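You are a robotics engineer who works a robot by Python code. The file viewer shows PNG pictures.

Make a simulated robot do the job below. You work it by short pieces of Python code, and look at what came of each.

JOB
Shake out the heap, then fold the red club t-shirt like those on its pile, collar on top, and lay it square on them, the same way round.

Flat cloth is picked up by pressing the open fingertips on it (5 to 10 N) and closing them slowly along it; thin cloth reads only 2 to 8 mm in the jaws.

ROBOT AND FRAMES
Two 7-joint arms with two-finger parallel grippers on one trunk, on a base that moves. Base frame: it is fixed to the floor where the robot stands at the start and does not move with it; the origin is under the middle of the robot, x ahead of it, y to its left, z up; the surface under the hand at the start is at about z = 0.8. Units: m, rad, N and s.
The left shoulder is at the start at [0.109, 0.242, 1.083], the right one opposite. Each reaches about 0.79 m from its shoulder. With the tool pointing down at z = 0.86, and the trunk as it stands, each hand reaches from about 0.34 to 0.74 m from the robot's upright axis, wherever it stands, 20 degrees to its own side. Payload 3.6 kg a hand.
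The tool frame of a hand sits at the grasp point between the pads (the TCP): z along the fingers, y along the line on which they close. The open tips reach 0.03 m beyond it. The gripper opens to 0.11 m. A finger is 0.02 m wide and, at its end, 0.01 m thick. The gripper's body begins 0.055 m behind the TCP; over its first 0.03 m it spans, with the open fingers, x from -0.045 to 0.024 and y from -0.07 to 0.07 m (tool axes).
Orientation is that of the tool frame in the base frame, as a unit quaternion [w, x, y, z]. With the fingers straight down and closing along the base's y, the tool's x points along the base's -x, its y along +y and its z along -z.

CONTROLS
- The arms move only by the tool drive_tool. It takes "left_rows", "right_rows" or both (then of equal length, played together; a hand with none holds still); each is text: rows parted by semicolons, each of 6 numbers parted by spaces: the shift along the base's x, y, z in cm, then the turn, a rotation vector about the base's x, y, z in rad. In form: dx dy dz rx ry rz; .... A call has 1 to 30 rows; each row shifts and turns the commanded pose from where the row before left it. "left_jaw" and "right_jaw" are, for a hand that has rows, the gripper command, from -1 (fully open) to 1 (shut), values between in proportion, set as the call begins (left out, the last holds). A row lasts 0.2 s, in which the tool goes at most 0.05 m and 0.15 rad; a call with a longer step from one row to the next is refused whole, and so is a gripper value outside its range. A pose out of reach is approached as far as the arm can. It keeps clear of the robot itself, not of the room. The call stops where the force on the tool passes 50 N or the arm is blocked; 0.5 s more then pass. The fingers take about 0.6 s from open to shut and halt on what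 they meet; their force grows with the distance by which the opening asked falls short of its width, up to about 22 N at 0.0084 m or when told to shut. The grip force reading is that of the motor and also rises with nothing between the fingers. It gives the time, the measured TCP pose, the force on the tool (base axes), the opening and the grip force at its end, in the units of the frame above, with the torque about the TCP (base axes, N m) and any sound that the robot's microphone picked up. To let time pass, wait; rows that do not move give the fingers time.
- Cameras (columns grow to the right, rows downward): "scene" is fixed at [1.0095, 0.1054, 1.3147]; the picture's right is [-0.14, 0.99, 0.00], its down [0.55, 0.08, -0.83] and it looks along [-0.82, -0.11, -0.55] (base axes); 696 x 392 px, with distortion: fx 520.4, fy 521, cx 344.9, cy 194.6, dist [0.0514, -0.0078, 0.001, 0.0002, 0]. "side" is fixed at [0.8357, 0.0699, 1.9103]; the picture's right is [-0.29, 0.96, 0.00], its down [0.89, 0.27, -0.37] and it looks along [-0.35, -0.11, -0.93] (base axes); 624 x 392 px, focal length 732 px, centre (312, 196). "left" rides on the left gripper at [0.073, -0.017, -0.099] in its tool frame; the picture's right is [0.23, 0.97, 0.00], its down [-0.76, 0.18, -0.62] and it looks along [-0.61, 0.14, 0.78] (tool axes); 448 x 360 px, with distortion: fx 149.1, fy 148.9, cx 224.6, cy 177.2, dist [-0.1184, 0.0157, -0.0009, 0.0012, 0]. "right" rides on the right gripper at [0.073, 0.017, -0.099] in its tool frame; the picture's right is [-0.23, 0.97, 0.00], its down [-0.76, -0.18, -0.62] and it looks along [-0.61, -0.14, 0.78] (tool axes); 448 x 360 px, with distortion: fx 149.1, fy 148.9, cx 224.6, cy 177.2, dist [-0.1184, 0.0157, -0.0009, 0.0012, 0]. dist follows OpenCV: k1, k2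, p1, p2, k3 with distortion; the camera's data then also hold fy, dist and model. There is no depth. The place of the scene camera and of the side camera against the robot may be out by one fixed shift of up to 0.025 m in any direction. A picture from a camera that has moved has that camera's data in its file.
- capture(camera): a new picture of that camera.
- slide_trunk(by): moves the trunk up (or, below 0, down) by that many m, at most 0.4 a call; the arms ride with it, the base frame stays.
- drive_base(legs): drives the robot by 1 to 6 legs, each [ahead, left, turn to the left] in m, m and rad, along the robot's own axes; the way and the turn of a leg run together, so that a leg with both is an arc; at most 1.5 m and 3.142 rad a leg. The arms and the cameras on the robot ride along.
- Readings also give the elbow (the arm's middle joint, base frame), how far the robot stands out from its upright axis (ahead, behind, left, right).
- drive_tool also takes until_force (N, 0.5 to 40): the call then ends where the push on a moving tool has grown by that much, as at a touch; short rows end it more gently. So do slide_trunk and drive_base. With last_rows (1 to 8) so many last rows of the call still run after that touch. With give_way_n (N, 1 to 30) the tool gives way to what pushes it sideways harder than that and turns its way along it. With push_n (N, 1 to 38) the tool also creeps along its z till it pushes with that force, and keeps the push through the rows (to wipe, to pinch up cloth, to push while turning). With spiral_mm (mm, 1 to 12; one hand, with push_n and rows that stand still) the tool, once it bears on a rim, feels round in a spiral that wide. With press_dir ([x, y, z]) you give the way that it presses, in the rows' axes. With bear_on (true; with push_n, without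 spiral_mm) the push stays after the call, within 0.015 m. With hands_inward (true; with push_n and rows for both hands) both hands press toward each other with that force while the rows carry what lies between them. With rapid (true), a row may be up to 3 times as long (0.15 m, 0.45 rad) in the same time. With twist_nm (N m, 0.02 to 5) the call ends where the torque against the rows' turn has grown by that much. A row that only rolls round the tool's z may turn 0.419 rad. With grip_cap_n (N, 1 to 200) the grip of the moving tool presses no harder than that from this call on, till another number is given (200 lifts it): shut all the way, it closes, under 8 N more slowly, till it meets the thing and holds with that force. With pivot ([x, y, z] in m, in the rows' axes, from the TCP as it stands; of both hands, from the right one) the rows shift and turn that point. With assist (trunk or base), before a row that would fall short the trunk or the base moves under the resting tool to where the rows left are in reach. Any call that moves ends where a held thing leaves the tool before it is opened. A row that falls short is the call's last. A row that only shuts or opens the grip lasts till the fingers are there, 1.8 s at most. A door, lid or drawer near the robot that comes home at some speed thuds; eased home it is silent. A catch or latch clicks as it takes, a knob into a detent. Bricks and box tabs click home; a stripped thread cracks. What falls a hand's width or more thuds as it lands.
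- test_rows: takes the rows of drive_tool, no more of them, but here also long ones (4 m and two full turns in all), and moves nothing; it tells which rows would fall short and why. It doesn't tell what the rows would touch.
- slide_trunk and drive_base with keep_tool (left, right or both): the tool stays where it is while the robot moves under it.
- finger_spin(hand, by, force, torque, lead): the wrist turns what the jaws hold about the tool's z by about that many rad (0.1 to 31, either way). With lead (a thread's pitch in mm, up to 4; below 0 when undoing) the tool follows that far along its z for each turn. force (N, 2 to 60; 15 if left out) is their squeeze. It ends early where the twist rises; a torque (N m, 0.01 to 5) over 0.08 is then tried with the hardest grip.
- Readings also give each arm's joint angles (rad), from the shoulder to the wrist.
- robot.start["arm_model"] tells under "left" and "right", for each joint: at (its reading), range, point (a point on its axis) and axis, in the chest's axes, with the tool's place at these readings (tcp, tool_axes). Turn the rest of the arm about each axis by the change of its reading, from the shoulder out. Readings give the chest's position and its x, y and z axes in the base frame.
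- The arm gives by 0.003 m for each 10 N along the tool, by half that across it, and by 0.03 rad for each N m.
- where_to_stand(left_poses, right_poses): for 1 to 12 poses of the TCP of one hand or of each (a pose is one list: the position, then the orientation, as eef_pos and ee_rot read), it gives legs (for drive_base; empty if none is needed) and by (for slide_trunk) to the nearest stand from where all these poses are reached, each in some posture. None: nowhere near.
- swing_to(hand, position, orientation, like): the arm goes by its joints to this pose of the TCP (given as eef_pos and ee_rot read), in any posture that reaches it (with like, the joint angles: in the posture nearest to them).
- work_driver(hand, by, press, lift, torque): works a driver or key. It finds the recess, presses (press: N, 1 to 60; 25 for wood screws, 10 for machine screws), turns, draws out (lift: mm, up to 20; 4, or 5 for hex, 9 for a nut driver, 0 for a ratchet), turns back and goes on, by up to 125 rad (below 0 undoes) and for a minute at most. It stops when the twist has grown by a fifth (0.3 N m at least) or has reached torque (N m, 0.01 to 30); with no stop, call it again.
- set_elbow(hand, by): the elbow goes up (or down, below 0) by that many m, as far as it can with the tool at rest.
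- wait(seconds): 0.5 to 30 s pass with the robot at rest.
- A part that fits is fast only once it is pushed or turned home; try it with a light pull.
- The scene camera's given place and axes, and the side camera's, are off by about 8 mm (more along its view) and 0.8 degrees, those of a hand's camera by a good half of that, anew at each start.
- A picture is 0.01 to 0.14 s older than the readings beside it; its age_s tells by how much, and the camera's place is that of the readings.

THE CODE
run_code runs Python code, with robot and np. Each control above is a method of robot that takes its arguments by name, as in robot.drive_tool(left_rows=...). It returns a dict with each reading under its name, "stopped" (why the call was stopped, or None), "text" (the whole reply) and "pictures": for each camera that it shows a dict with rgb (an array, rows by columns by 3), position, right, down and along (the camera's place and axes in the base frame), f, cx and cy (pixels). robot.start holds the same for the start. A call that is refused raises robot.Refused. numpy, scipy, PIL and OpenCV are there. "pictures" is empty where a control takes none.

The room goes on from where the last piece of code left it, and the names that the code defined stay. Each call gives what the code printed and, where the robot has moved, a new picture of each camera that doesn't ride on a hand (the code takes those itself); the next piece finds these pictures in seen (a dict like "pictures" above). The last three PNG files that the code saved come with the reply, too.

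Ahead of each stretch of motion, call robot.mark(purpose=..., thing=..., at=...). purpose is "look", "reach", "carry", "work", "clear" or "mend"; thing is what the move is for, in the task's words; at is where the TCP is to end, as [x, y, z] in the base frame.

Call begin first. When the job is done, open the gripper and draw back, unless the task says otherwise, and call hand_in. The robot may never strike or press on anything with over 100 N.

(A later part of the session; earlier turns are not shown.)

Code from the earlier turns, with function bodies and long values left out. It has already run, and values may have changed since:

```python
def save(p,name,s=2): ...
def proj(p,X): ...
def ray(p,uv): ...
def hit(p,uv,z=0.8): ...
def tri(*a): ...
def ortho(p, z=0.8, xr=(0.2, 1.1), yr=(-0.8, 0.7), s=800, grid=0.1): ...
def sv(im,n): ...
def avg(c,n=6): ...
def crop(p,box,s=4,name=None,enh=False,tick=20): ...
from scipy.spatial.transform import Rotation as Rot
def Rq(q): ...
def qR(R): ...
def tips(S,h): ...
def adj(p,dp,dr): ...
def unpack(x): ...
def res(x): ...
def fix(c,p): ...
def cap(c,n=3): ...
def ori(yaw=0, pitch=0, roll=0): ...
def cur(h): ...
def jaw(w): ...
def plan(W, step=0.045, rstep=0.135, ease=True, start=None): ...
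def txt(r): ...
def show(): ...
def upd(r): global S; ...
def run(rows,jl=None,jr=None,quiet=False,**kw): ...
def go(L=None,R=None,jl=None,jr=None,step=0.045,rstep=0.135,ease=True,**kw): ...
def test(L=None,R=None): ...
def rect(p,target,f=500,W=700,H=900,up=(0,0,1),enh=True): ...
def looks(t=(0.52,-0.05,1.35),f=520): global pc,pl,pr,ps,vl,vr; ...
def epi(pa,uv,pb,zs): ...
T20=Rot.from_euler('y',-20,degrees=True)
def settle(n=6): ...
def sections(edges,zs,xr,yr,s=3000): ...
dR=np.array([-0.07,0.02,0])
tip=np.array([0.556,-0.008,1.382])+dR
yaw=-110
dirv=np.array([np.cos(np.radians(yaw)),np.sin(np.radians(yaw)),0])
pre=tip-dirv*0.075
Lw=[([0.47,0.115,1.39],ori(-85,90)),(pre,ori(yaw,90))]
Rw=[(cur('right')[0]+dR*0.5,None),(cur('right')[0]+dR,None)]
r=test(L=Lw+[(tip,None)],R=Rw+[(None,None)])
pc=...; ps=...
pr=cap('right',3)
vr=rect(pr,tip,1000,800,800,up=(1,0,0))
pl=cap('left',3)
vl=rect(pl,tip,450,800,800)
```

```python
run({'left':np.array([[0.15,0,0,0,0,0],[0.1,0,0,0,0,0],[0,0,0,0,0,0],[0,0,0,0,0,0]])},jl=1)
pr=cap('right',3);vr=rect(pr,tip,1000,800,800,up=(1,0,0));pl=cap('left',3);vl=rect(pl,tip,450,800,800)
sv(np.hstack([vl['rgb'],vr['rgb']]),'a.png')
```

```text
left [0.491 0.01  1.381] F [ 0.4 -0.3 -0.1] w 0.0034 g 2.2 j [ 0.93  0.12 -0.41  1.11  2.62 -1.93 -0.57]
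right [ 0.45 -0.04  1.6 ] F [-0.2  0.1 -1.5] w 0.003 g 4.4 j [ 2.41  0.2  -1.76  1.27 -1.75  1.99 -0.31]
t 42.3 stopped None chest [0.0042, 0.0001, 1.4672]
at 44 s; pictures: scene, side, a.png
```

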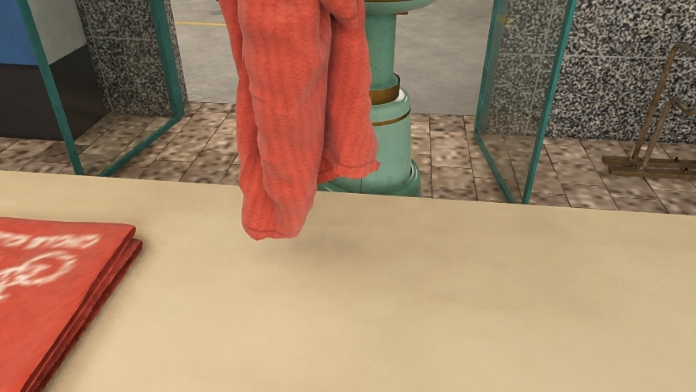

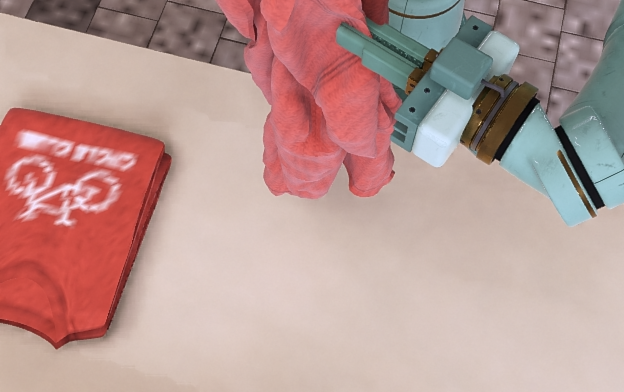

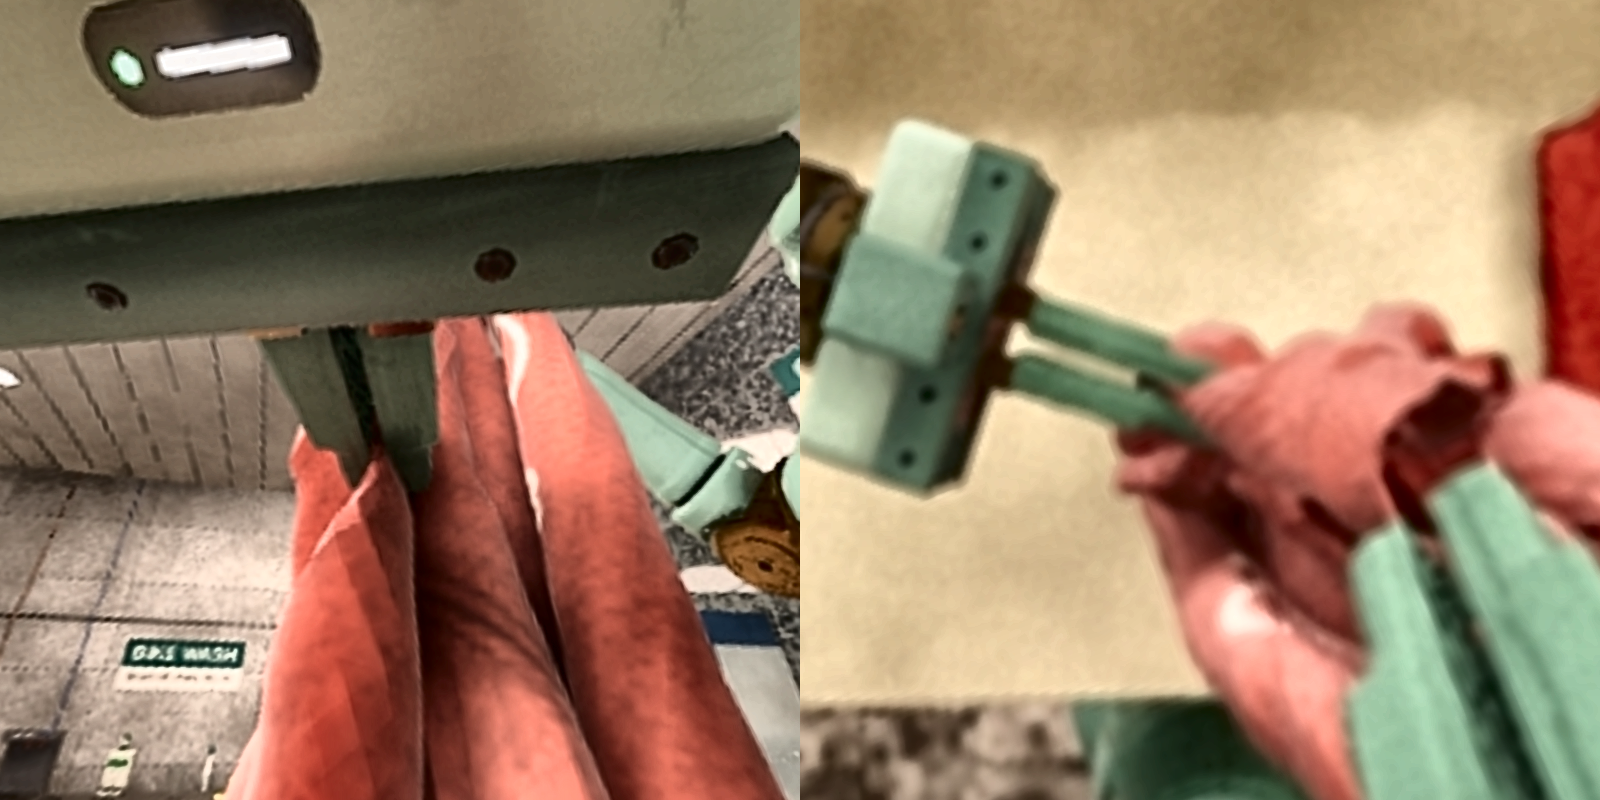

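```python
T15=Rot.from_euler('y',-15,degrees=True)
Lw=[([0.49,0.085,1.44],ori(-100,65)),([0.49,0.12,1.52],T15*ori(-90,30)),([0.49,0.11,1.57],T15*ori(-90,8))]
Rw=[([0.46,-0.05,1.56],T20*ori(-120,-10)),([0.47,-0.05,1.49],T15*ori(-100,-35)),([0.48,0.0,1.42],T15*ori(-90,-60))]
r=test(L=Lw,R=Rw)
r2=test(L=Lw+[(None,None)]*2,R=Rw+[([0.46,-0.10,1.33],ori(-100,-80)),([0.46,-0.12,1.16],ori(-105,-90))])
```

```text
every row is in reach
every row is in reach
at 44 s; pictures: scene, side
```

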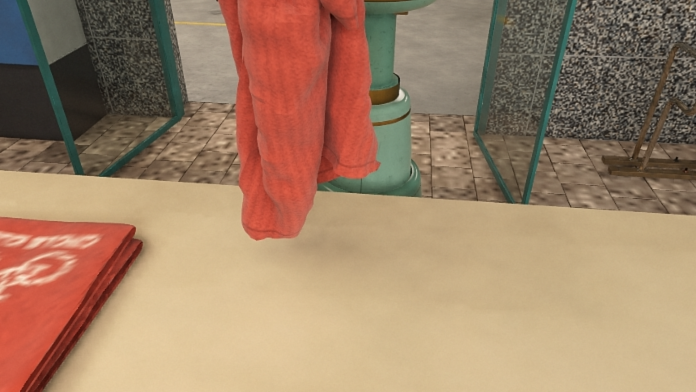

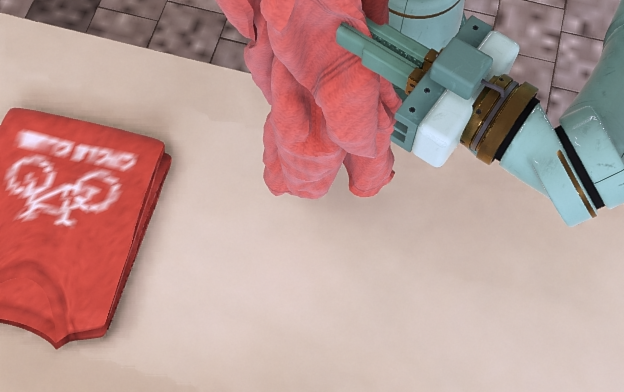

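```python
robot.mark(purpose='work',thing='red club t-shirt: hang it from the shoulder in the left hand',at=[0.49,0.11,1.57])
go(L=Lw,R=Rw,rstep=0.12)
settle(8)
def both(t,fl=500,fr=500,upl=(0,0,1),upr=(0,0,1),W=800,H=900):
    global pl,pr,ps,pc,vl,vr
    pl=cap('left',5);pr=cap('right',5);ps=cap('side');pc=cap('scene')
    vl=rect(pl,t,fl,W,H,up=upl);vr=rect(pr,t,fr,W,H,up=upr)
    sv(np.hstack([vl['rgb'],vr['rgb']]),'a.png')
both((0.49,0.07,1.35),700,450,upl=(1,0,0))
```

```text
left [0.491 0.11  1.57 ] F [-0.6 -1.1 -2. ] w 0.0034 g 2.4 j [ 1.95  0.36 -1.17  1.28  2.58 -2.45  0.34]
right [0.48  0.    1.421] F [-0.3 -0.9  0.9] w 0.0032 g 4.4 j [ 1.49  0.61 -1.31  1.7  -1.42  0.92 -1.03]
t 47.9 stopped None chest [0.0041, 0.0001, 1.4672]
moving px 33431
moving px 21089
moving px 10785
moving px 6163
moving px 5365
moving px 0
at 51 s; pictures: scene, side, a.png
```

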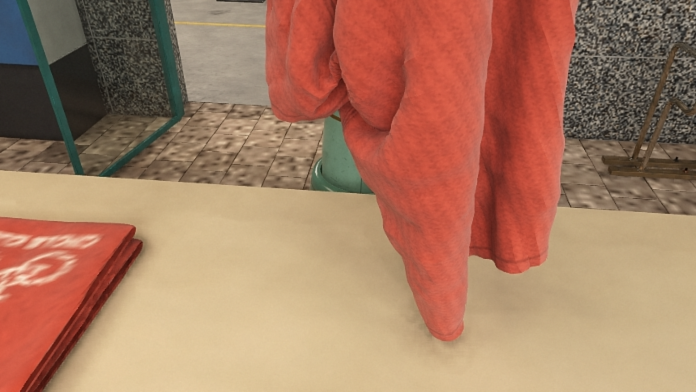

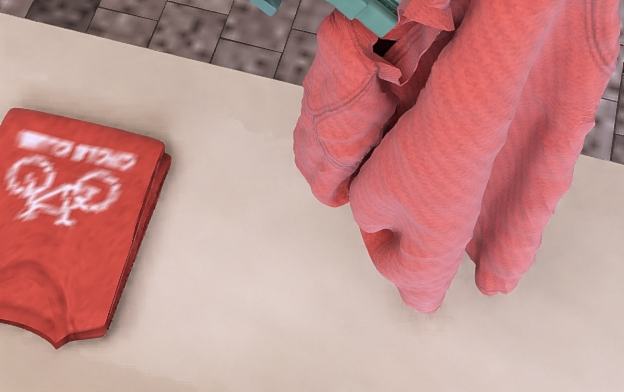

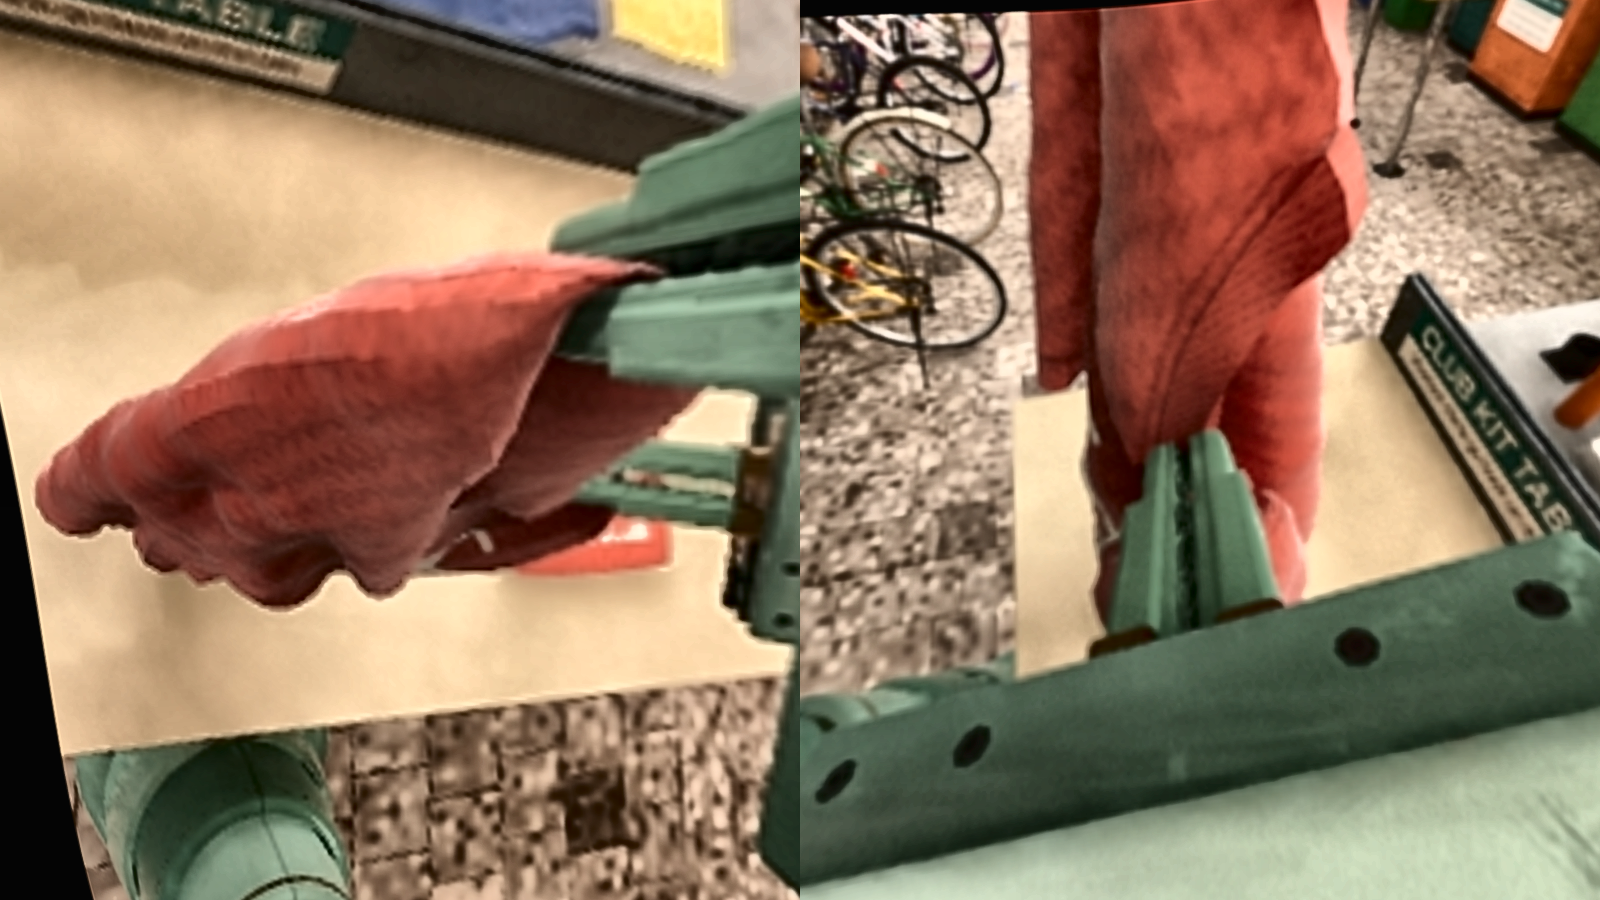

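```python
robot.mark(purpose='reach',thing='red club t-shirt, second shoulder',at=[0.48,-0.10,1.23])
rows=plan({'right':[([0.475,-0.055,1.41],T15*ori(-92,-68)),([0.475,-0.10,1.33],ori(-97,-82)),([0.48,-0.10,1.23],ori(-95,-88))]})
rows['right']=np.vstack([np.zeros((2,6)),rows['right']])
run(rows,jr=jaw(0.055))
settle(8)
both((0.49,0.05,1.22),900,500,upl=(1,0,0))
crop(ps,(270,0,600,340),3,'b.png',True);crop(pc,(230,0,600,392),3,'c.png',True)
```

```text
left [0.491 0.11  1.57 ] F [-0.9 -0.5 -1.9] w 0.0034 g 2.1 j [ 1.95  0.36 -1.17  1.28  2.58 -2.44  0.34]
right [ 0.48  -0.1    1.229] F [-0.3 -1.3  0.4] w 0.055 g 0.0 j [ 0.73  0.67 -0.96  1.39 -0.88  1.1  -1.98]
t 54.3 stopped None chest [0.0042, 0.0001, 1.4672]
moving px 1913
moving px 0
at 55 s; pictures: scene, side, a.png, b.png, c.png
```

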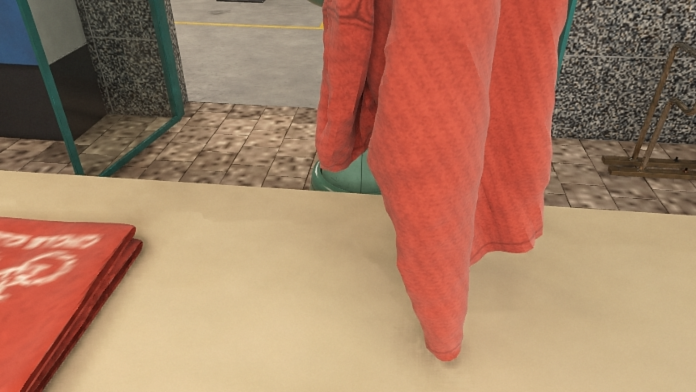

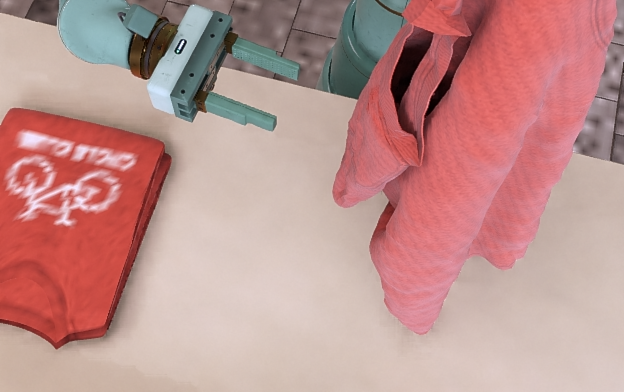

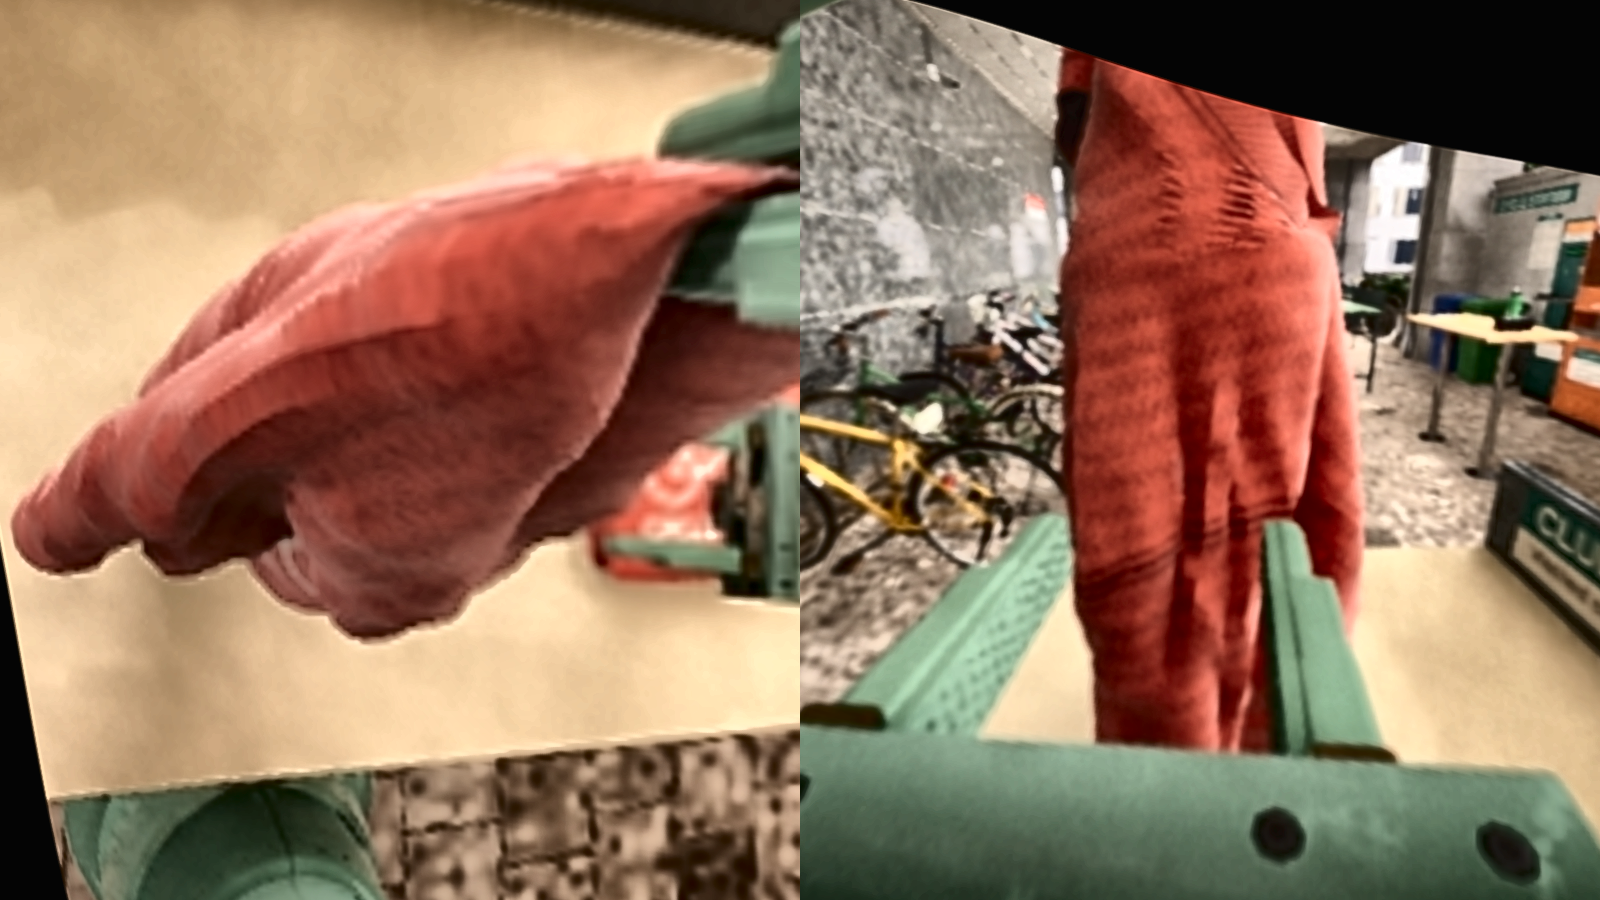

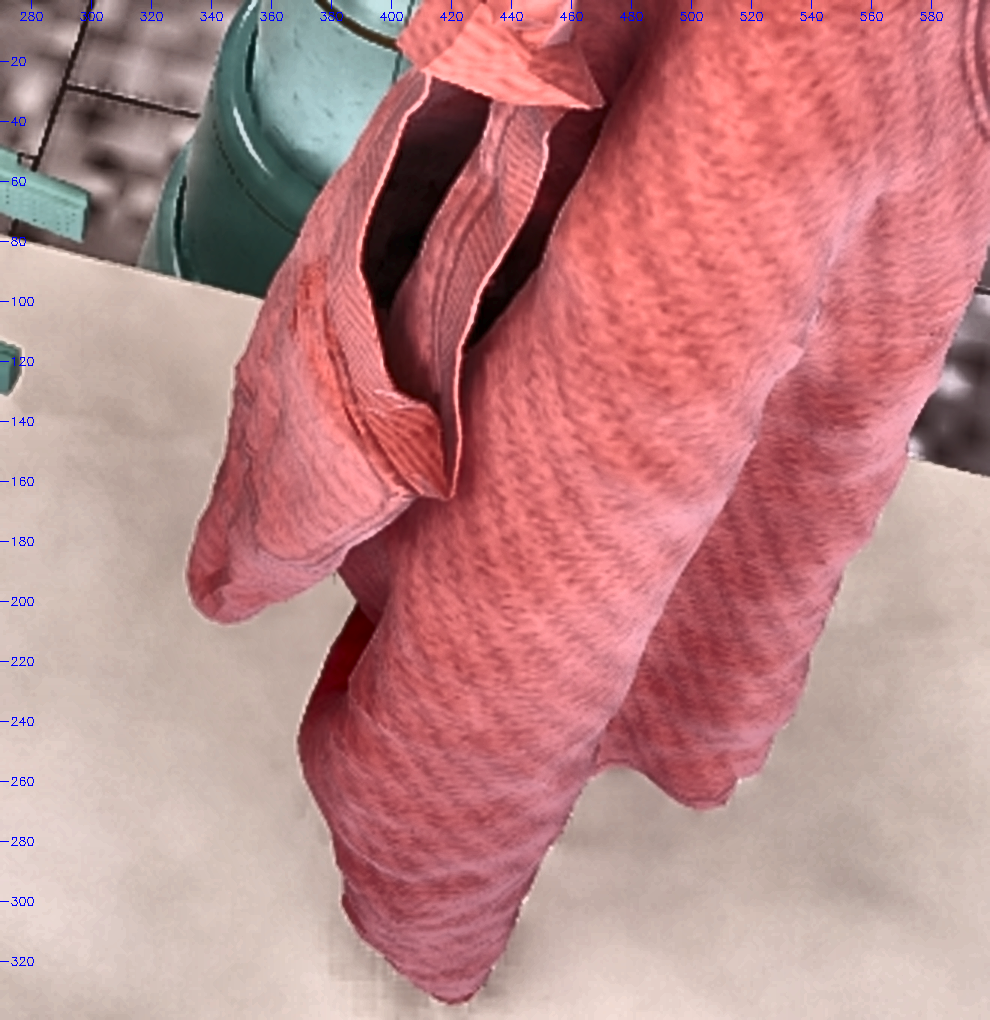

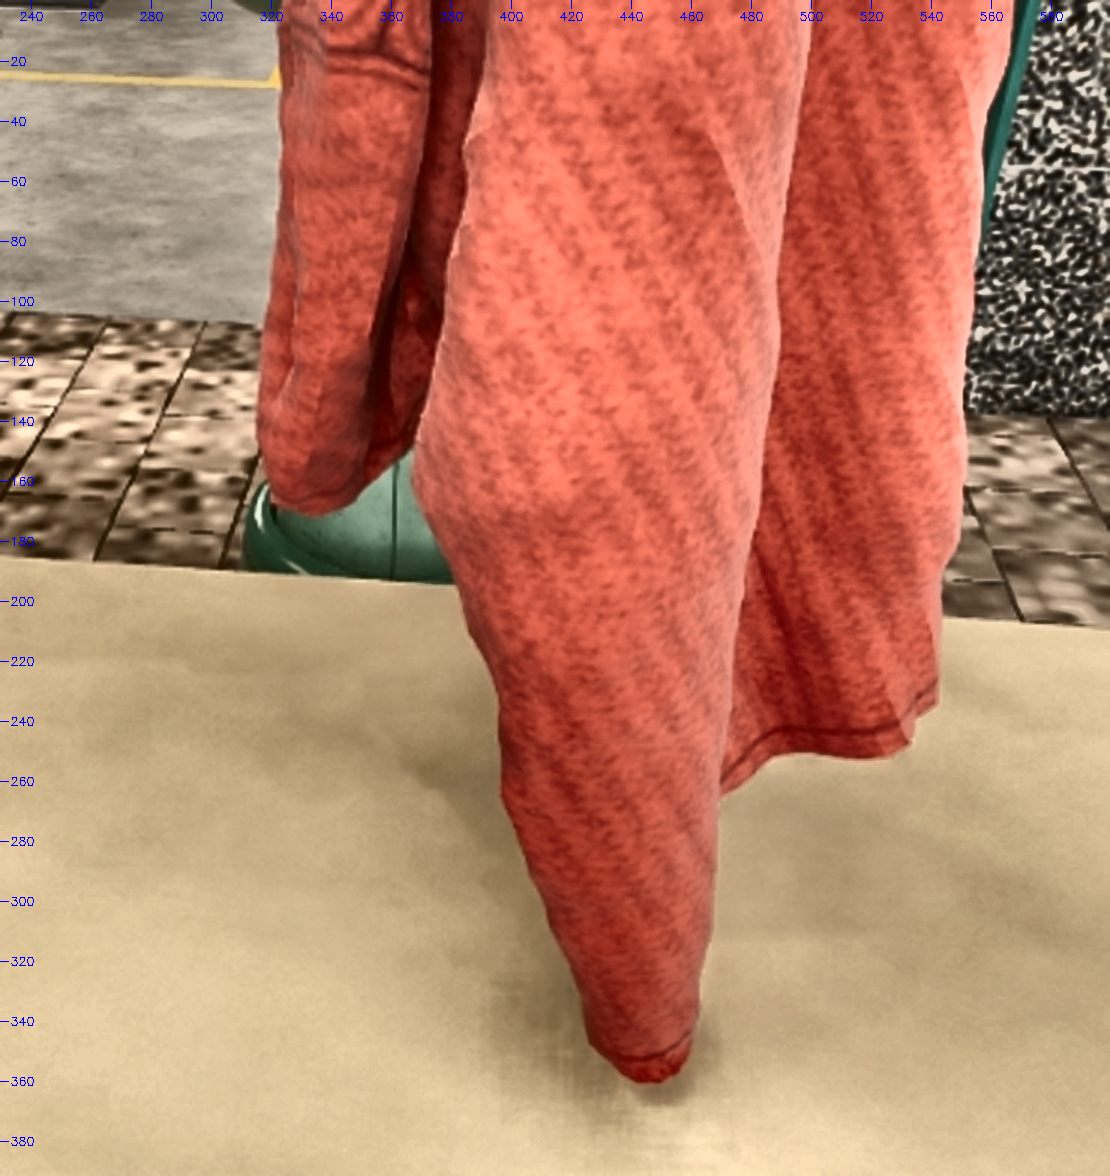

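```python
print(tri((pc,(361,20)),(vr,(497,508))))
R0=cur('left')[1]
Rz=lambda a:Rot.from_euler('z',a,degrees=True)
Ry=lambda a:Rot.from_euler('y',-a,degrees=True)
Rx=lambda a:Rot.from_euler('x',a,degrees=True)
Lw=[([0.49,0.105,1.575],Ry(4)*Rz(-50)*R0),([0.49,0.10,1.575],Ry(9)*Rz(-100)*R0)]
Rw=[([0.45,-0.10,1.215],None),([0.42,-0.08,1.21],ori(-97,-88))]
r=test(L=Lw,R=Rw)
if 'every row' in r['text']:
    robot.mark(purpose='reach',thing='red club t-shirt, second shoulder',at=[0.42,-0.08,1.21])
    go(L=Lw,R=Rw,rstep=0.12)
    settle(10)
    both((0.44,0.07,1.22),900,500,upl=(1,0,0))
    crop(ps,(270,0,600,340),3,'b.png',True);crop(pc,(230,0,600,392),3,'c.png',True)
```

```text
(array([0.54299186, 0.04303166, 1.18713978]), [0.001839551829438752, 0.0018395518294385977])
left hand would fall short: row 12, 13 (row 12: joint 5 at its end (1 is at the shoulder); short by 0.002 m and 0.07 rad; another posture of the arm reaches the last pose; with assist the robot looks for a place from which the rows are in reach)
at 55 s; pictures: scene, side
```

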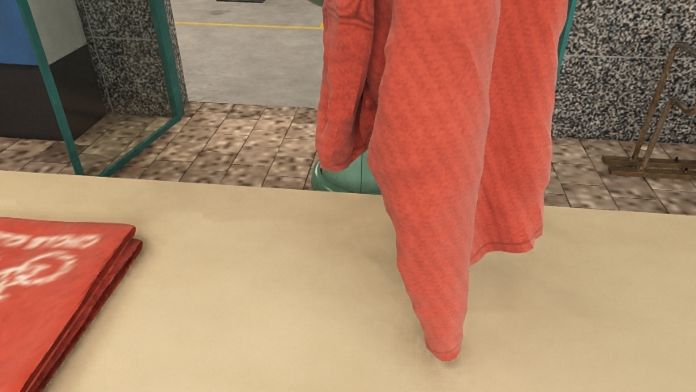

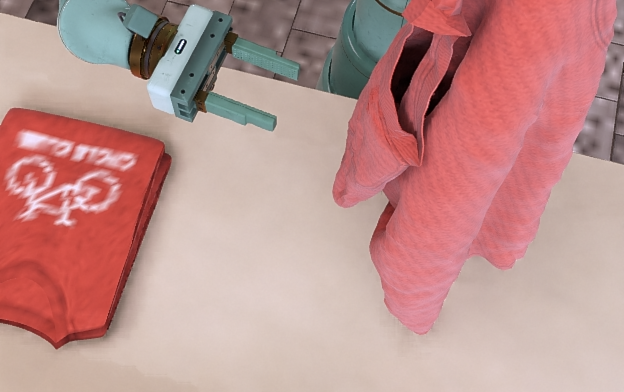

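```python
for a in (14,20,26):
    Lw=[([0.49,0.105,1.575],Ry(a/2)*Rz(-50)*R0),([0.50,0.10,1.575],Ry(a)*Rz(-100)*R0)]
    r=test(L=Lw,R=Rw)
    if 'every row' in r['text']:
        print(a)
        robot.mark(purpose='reach',thing='red club t-shirt, second shoulder',at=[0.42,-0.08,1.21])
        go(L=Lw,R=Rw,rstep=0.12)
        settle(10)
        both((0.44,0.07,1.22),900,500,upl=(1,0,0))
        crop(ps,(270,0,600,340),3,'b.png',True);crop(pc,(230,0,600,392),3,'c.png',True)
        break
```

```text
every row is in reach
14
left [0.5   0.099 1.576] F [-0.5 -0.2 -1.6] w 0.0034 g 2.1 j [ 1.98  0.26 -1.21  0.97  2.81 -2.56 -1.47]
right [ 0.419 -0.079  1.21 ] F [-0.1 -1.4  0.7] w 0.055 g 0.0 j [ 0.57  0.76 -0.97  1.66 -0.83  0.84 -1.93]
t 58.8 stopped None chest [0.0042, 0.0, 1.4684]
moving px 17374
moving px 1160
moving px 10000
moving px 1907
moving px 5508
moving px 0
at 63 s; pictures: scene, side, a.png, b.png, c.png
```

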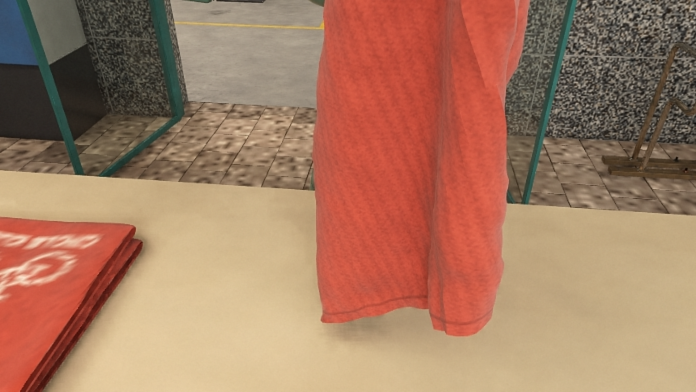

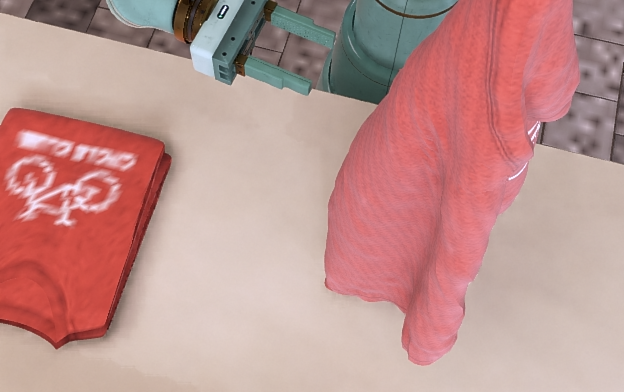

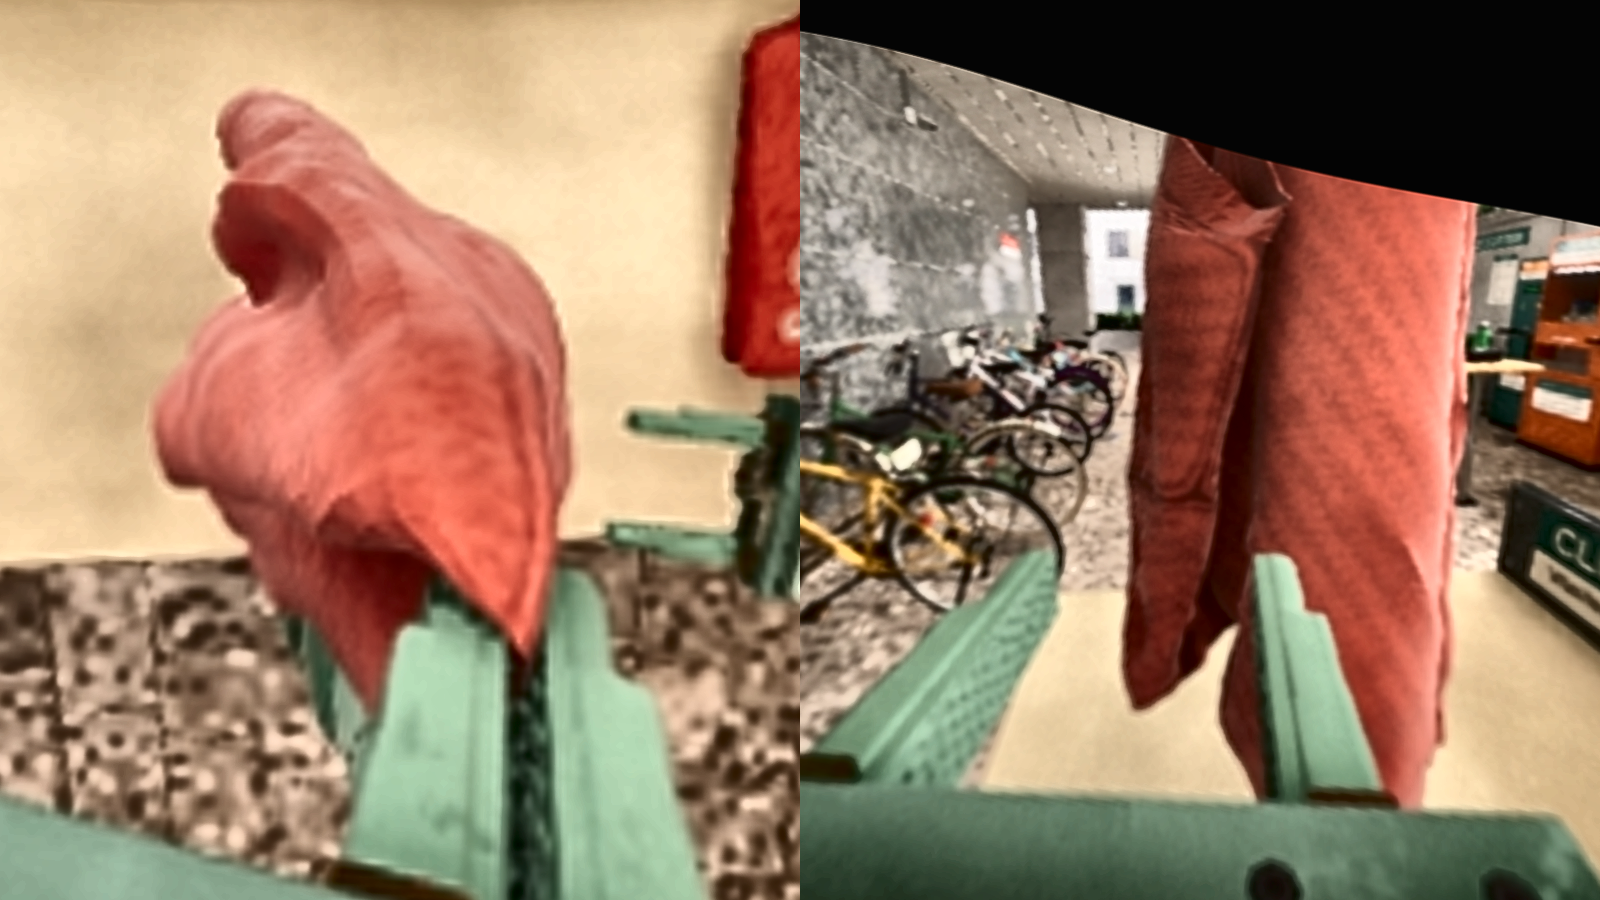

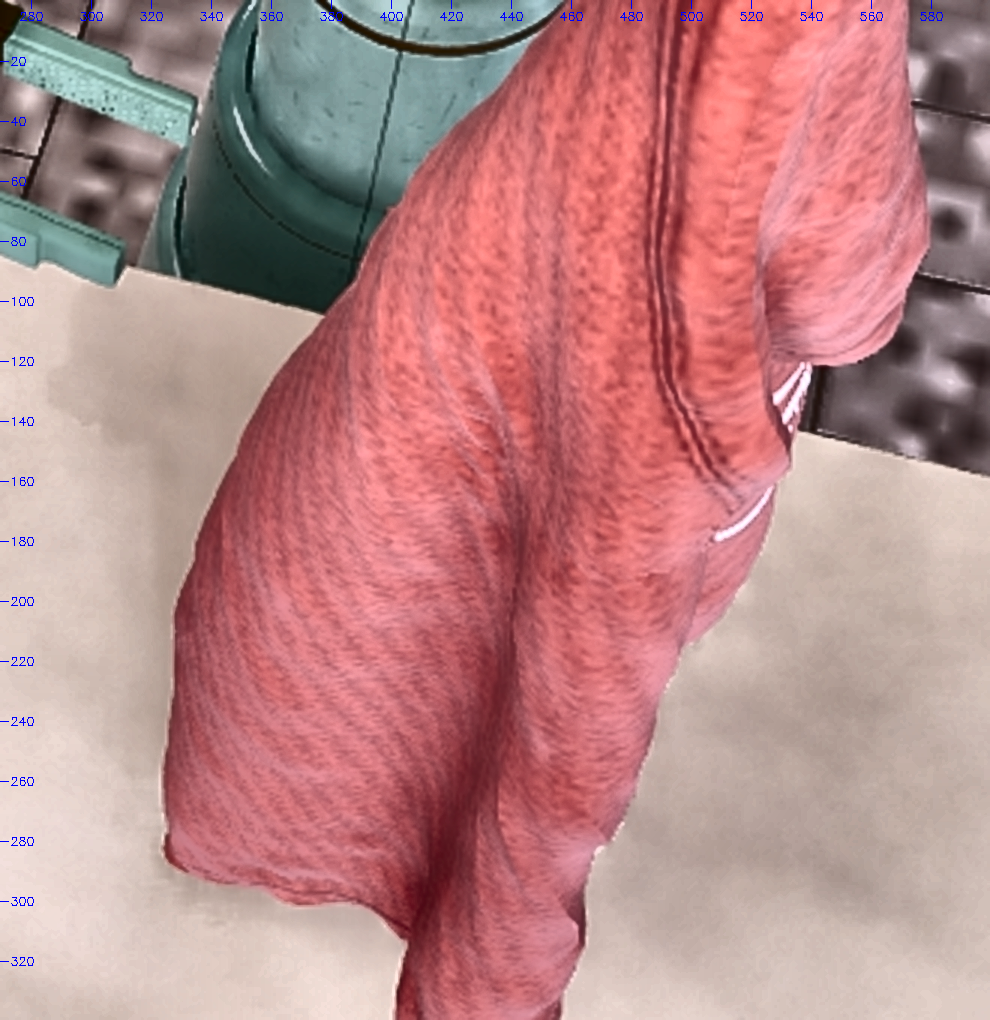

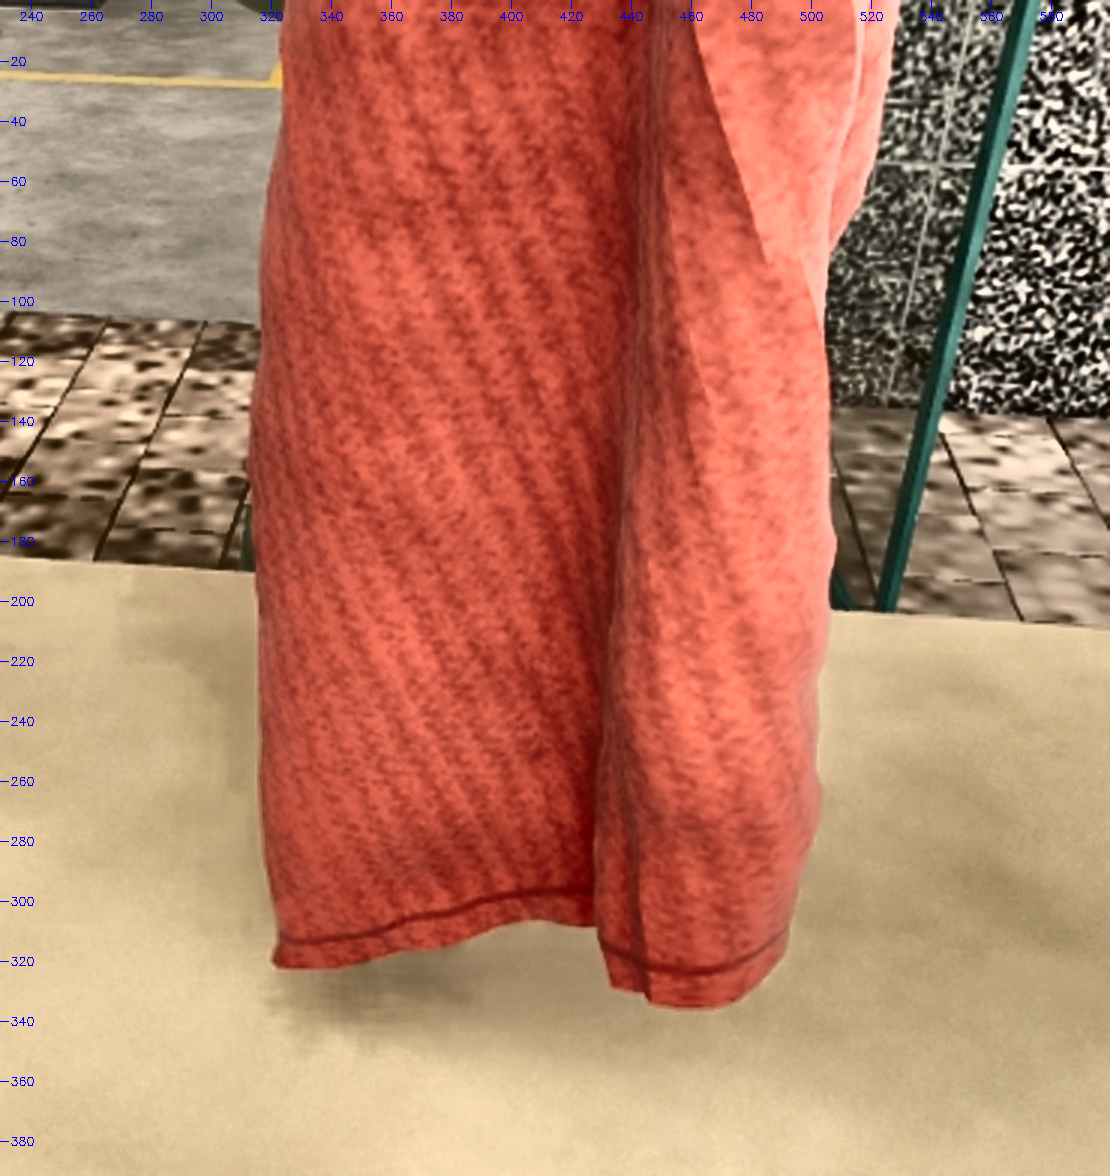

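```python
vrA=rect(pr,(0.43,0.09,1.2),1100,800,1000);sv(vrA['rgb'],'b.png')
for z in (1.18,1.19,1.2):
    print(hit(vr,(405,495),z).round(3))
J=hit(vr,(405,495),1.192);d=np.linalg.norm(J-vr['position'])
for uv in [(335,490),(420,490),(452,490),(485,203)]:
    print(uv,(vr['position']+ray(vr,uv)*d).round(3))
print(vr['position'])
```

```text
[0.446 0.109 1.18 ]
[0.444 0.083 1.19 ]
[0.442 0.057 1.2  ]
(335, 490) [0.405 0.079 1.195]
(420, 490) [0.452 0.078 1.195]
(452, 490) [0.469 0.076 1.195]
(485, 203) [0.483 0.086 1.34 ]
[ 0.42357186 -0.17947878  1.2909905 ]
at 63 s; pictures: b.png
```

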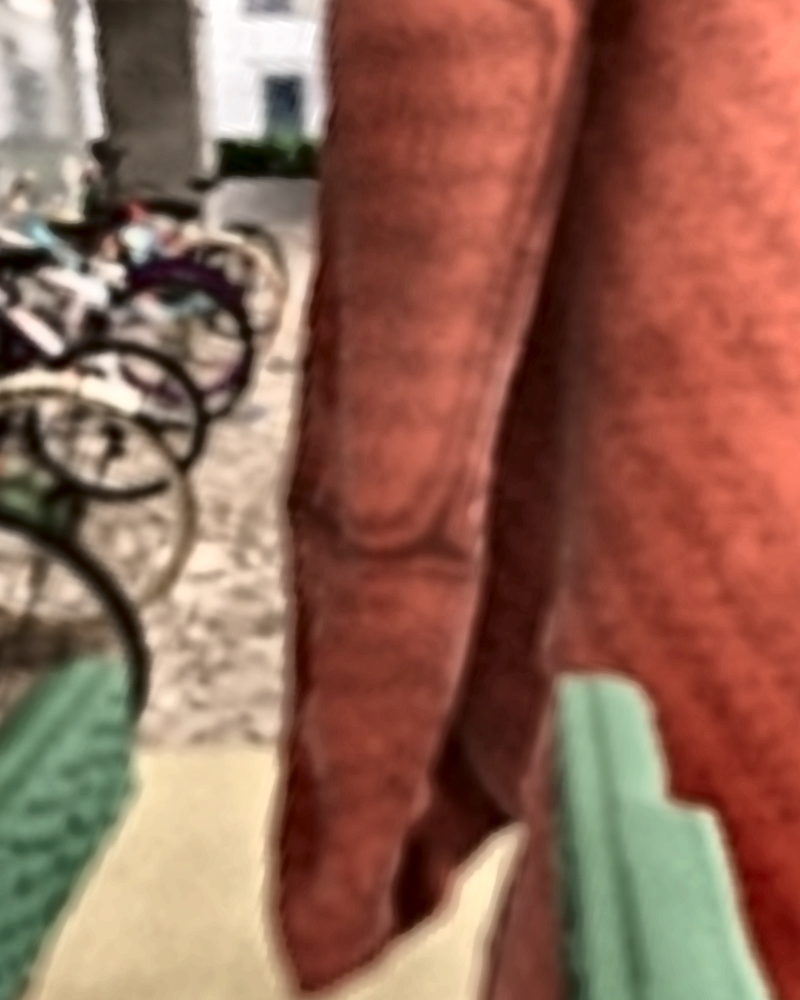

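```python
robot.mark(purpose='reach',thing='red club t-shirt, second shoulder',at=[0.431,0.075,1.205])
go(R=[([0.431,0.01,1.205],ori(-90,-88))],step=0.035)
settle(4)
pr=cap('right',5);vrB=rect(pr,(0.435,0.08,1.2),700,800,1000);sv(vrB['rgb'],'b.png')
```

```text
left [0.5   0.1   1.576] F [-0.5 -0.2 -1.7] w 0.0034 g 2.9 j [ 1.98  0.26 -1.21  0.97  2.81 -2.56 -1.46]
right [0.431 0.01  1.205] F [-0.2 -1.6  0.7] w 0.055 g 0.0 j [ 0.7   0.5  -1.08  1.46 -0.92  0.9  -1.91]
t 63.9 stopped None chest [0.0043, 0.0001, 1.4684]
moving px 1555
moving px 0
at 65 s; pictures: scene, side, b.png
```

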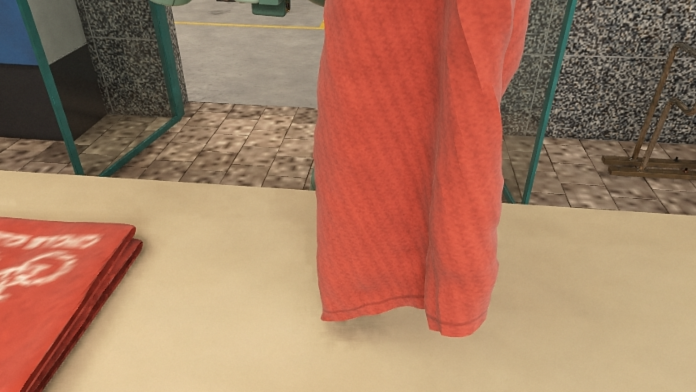

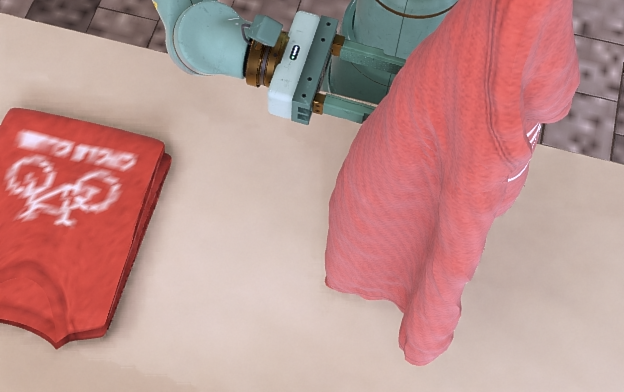

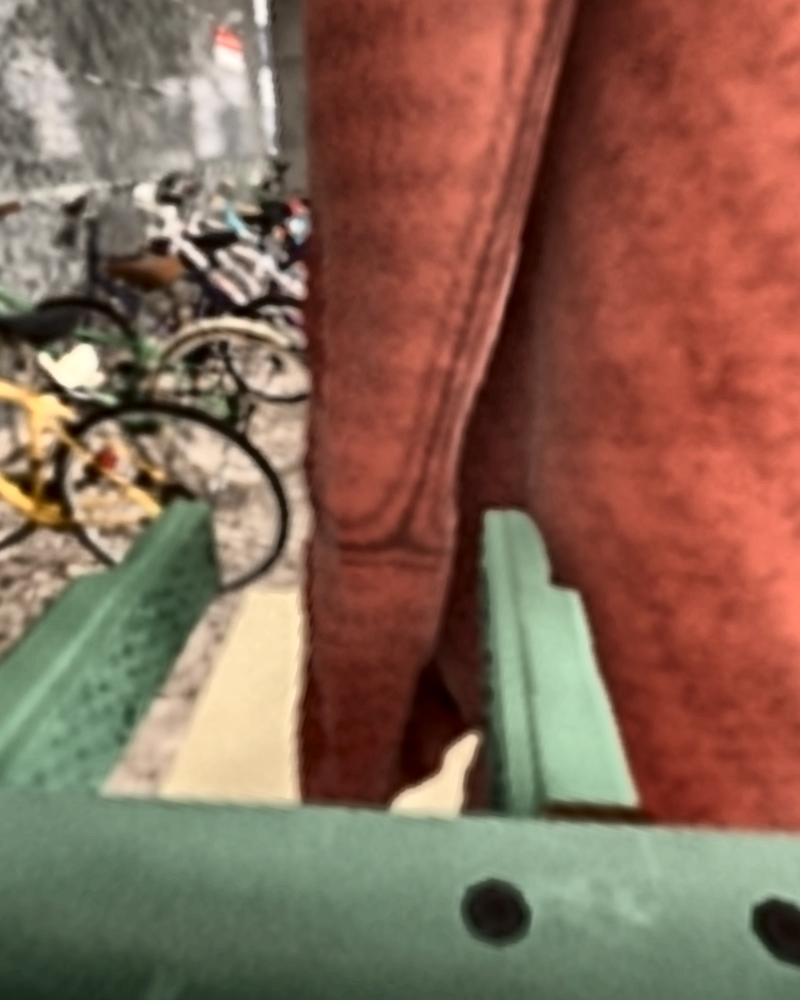

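```python
J,e=tri((vrA,(435,545)),(vrB,(408,543)));print(J,e)
d=np.linalg.norm(J-vrB['position'])
for uv in [(310,490),(458,490)]: print((vrB['position']+ray(vrB,uv)*(d+0.01)).round(3))
gy=float(np.clip(J[1]+0.003,0.06,0.10));gz=float(np.clip(J[2]+0.012,1.19,1.215))
robot.mark(purpose='reach',thing='red club t-shirt, second shoulder',at=[0.431,gy,gz])
go(R=[([0.431,gy,gz],None)],step=0.025)
pr=cap('right',3);vrC=rect(pr,(0.435,0.08,1.2),500,800,800);sv(vrC['rgb'],'b.png')
```

```text
[0.43799037 0.0600261  1.19858339] [0.000644242510841725, 0.0006442425108417201]
[0.412 0.072 1.206]
[0.451 0.075 1.206]
left [0.5   0.099 1.576] F [-0.5 -0.2 -1.5] w 0.0034 g 2.5 j [ 1.98  0.26 -1.21  0.97  2.81 -2.56 -1.46]
right [0.431 0.063 1.21 ] F [-0.2 -1.7  0.6] w 0.055 g 0.0 j [ 0.74  0.38 -1.12  1.43 -0.95  0.8  -1.83]
t 66.0 stopped None chest [0.0041, 0.0, 1.4684]
at 67 s; pictures: scene, side, b.png
```

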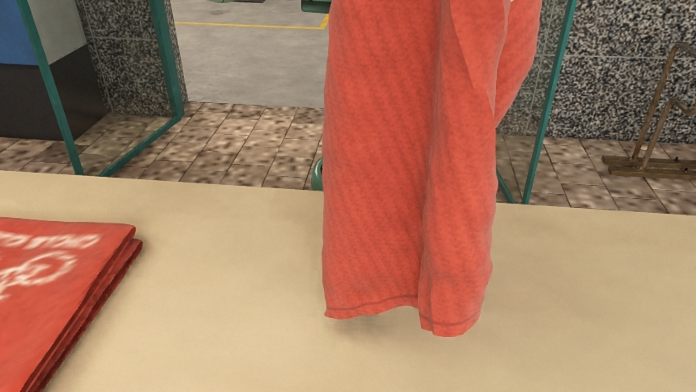

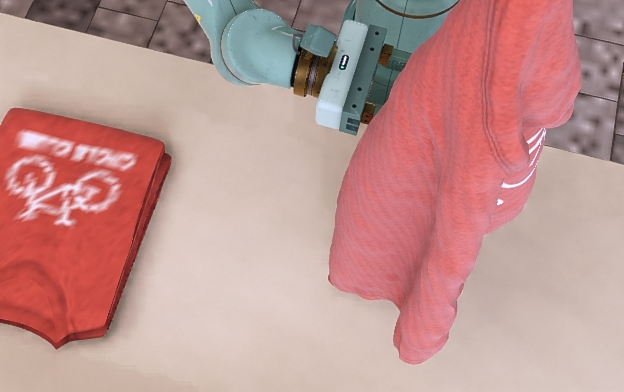

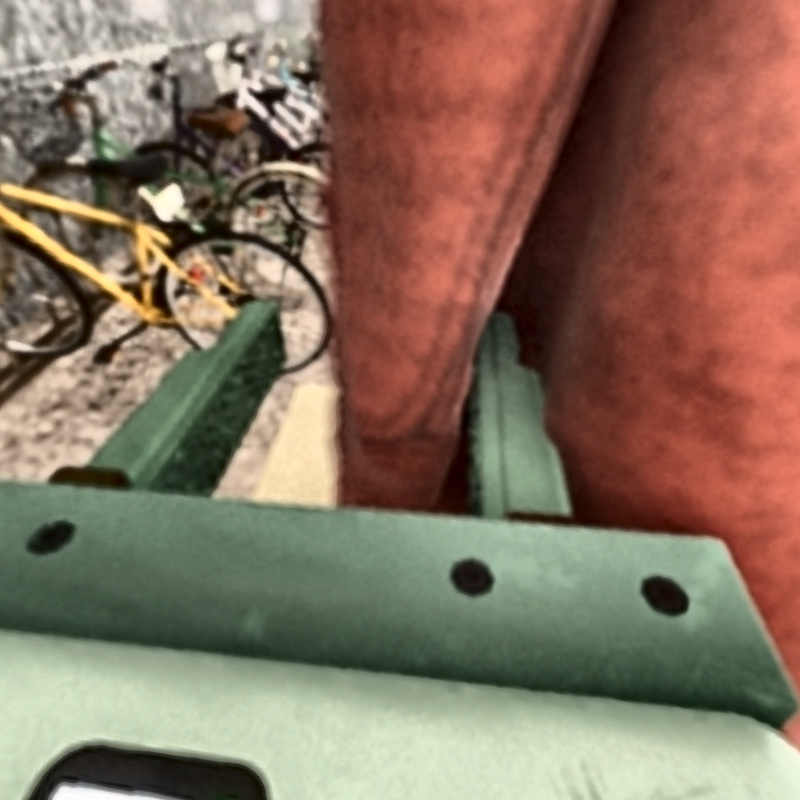

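```python
X=hit(vrC,(432,428),J[2]);print(X)
dy=float(np.clip(X[1]+0.002-cur('right')[0][1],0,0.015))
robot.mark(purpose='reach',thing='red club t-shirt, second shoulder',at=[0.433,gy+dy,gz])
run({'right':np.array([[0.2,dy*100,0,0,0,0],[0,0,0,0,0,0],[0,0,0,0,0,0],[0,0,0,0,0,0]])},jr=1)
pr=cap('right',3);vrC=rect(pr,(0.435,0.08,1.2),500,800,800);sv(vrC['rgb'],'b.png')
```

```text
[0.44506714 0.07006707 1.19858339]
left [0.5   0.1   1.576] F [-0.2 -0.4 -1.6] w 0.0034 g 2.3 j [ 1.98  0.26 -1.21  0.97  2.81 -2.56 -1.46]
right [0.433 0.072 1.21 ] F [-0.3 -1.6  0.6] w 0.0027 g 22.4 j [ 0.74  0.36 -1.12  1.41 -0.96  0.79 -1.83]
t 68.6 stopped None chest [0.0042, 0.0001, 1.4684]
at 69 s; pictures: scene, side, b.png
```

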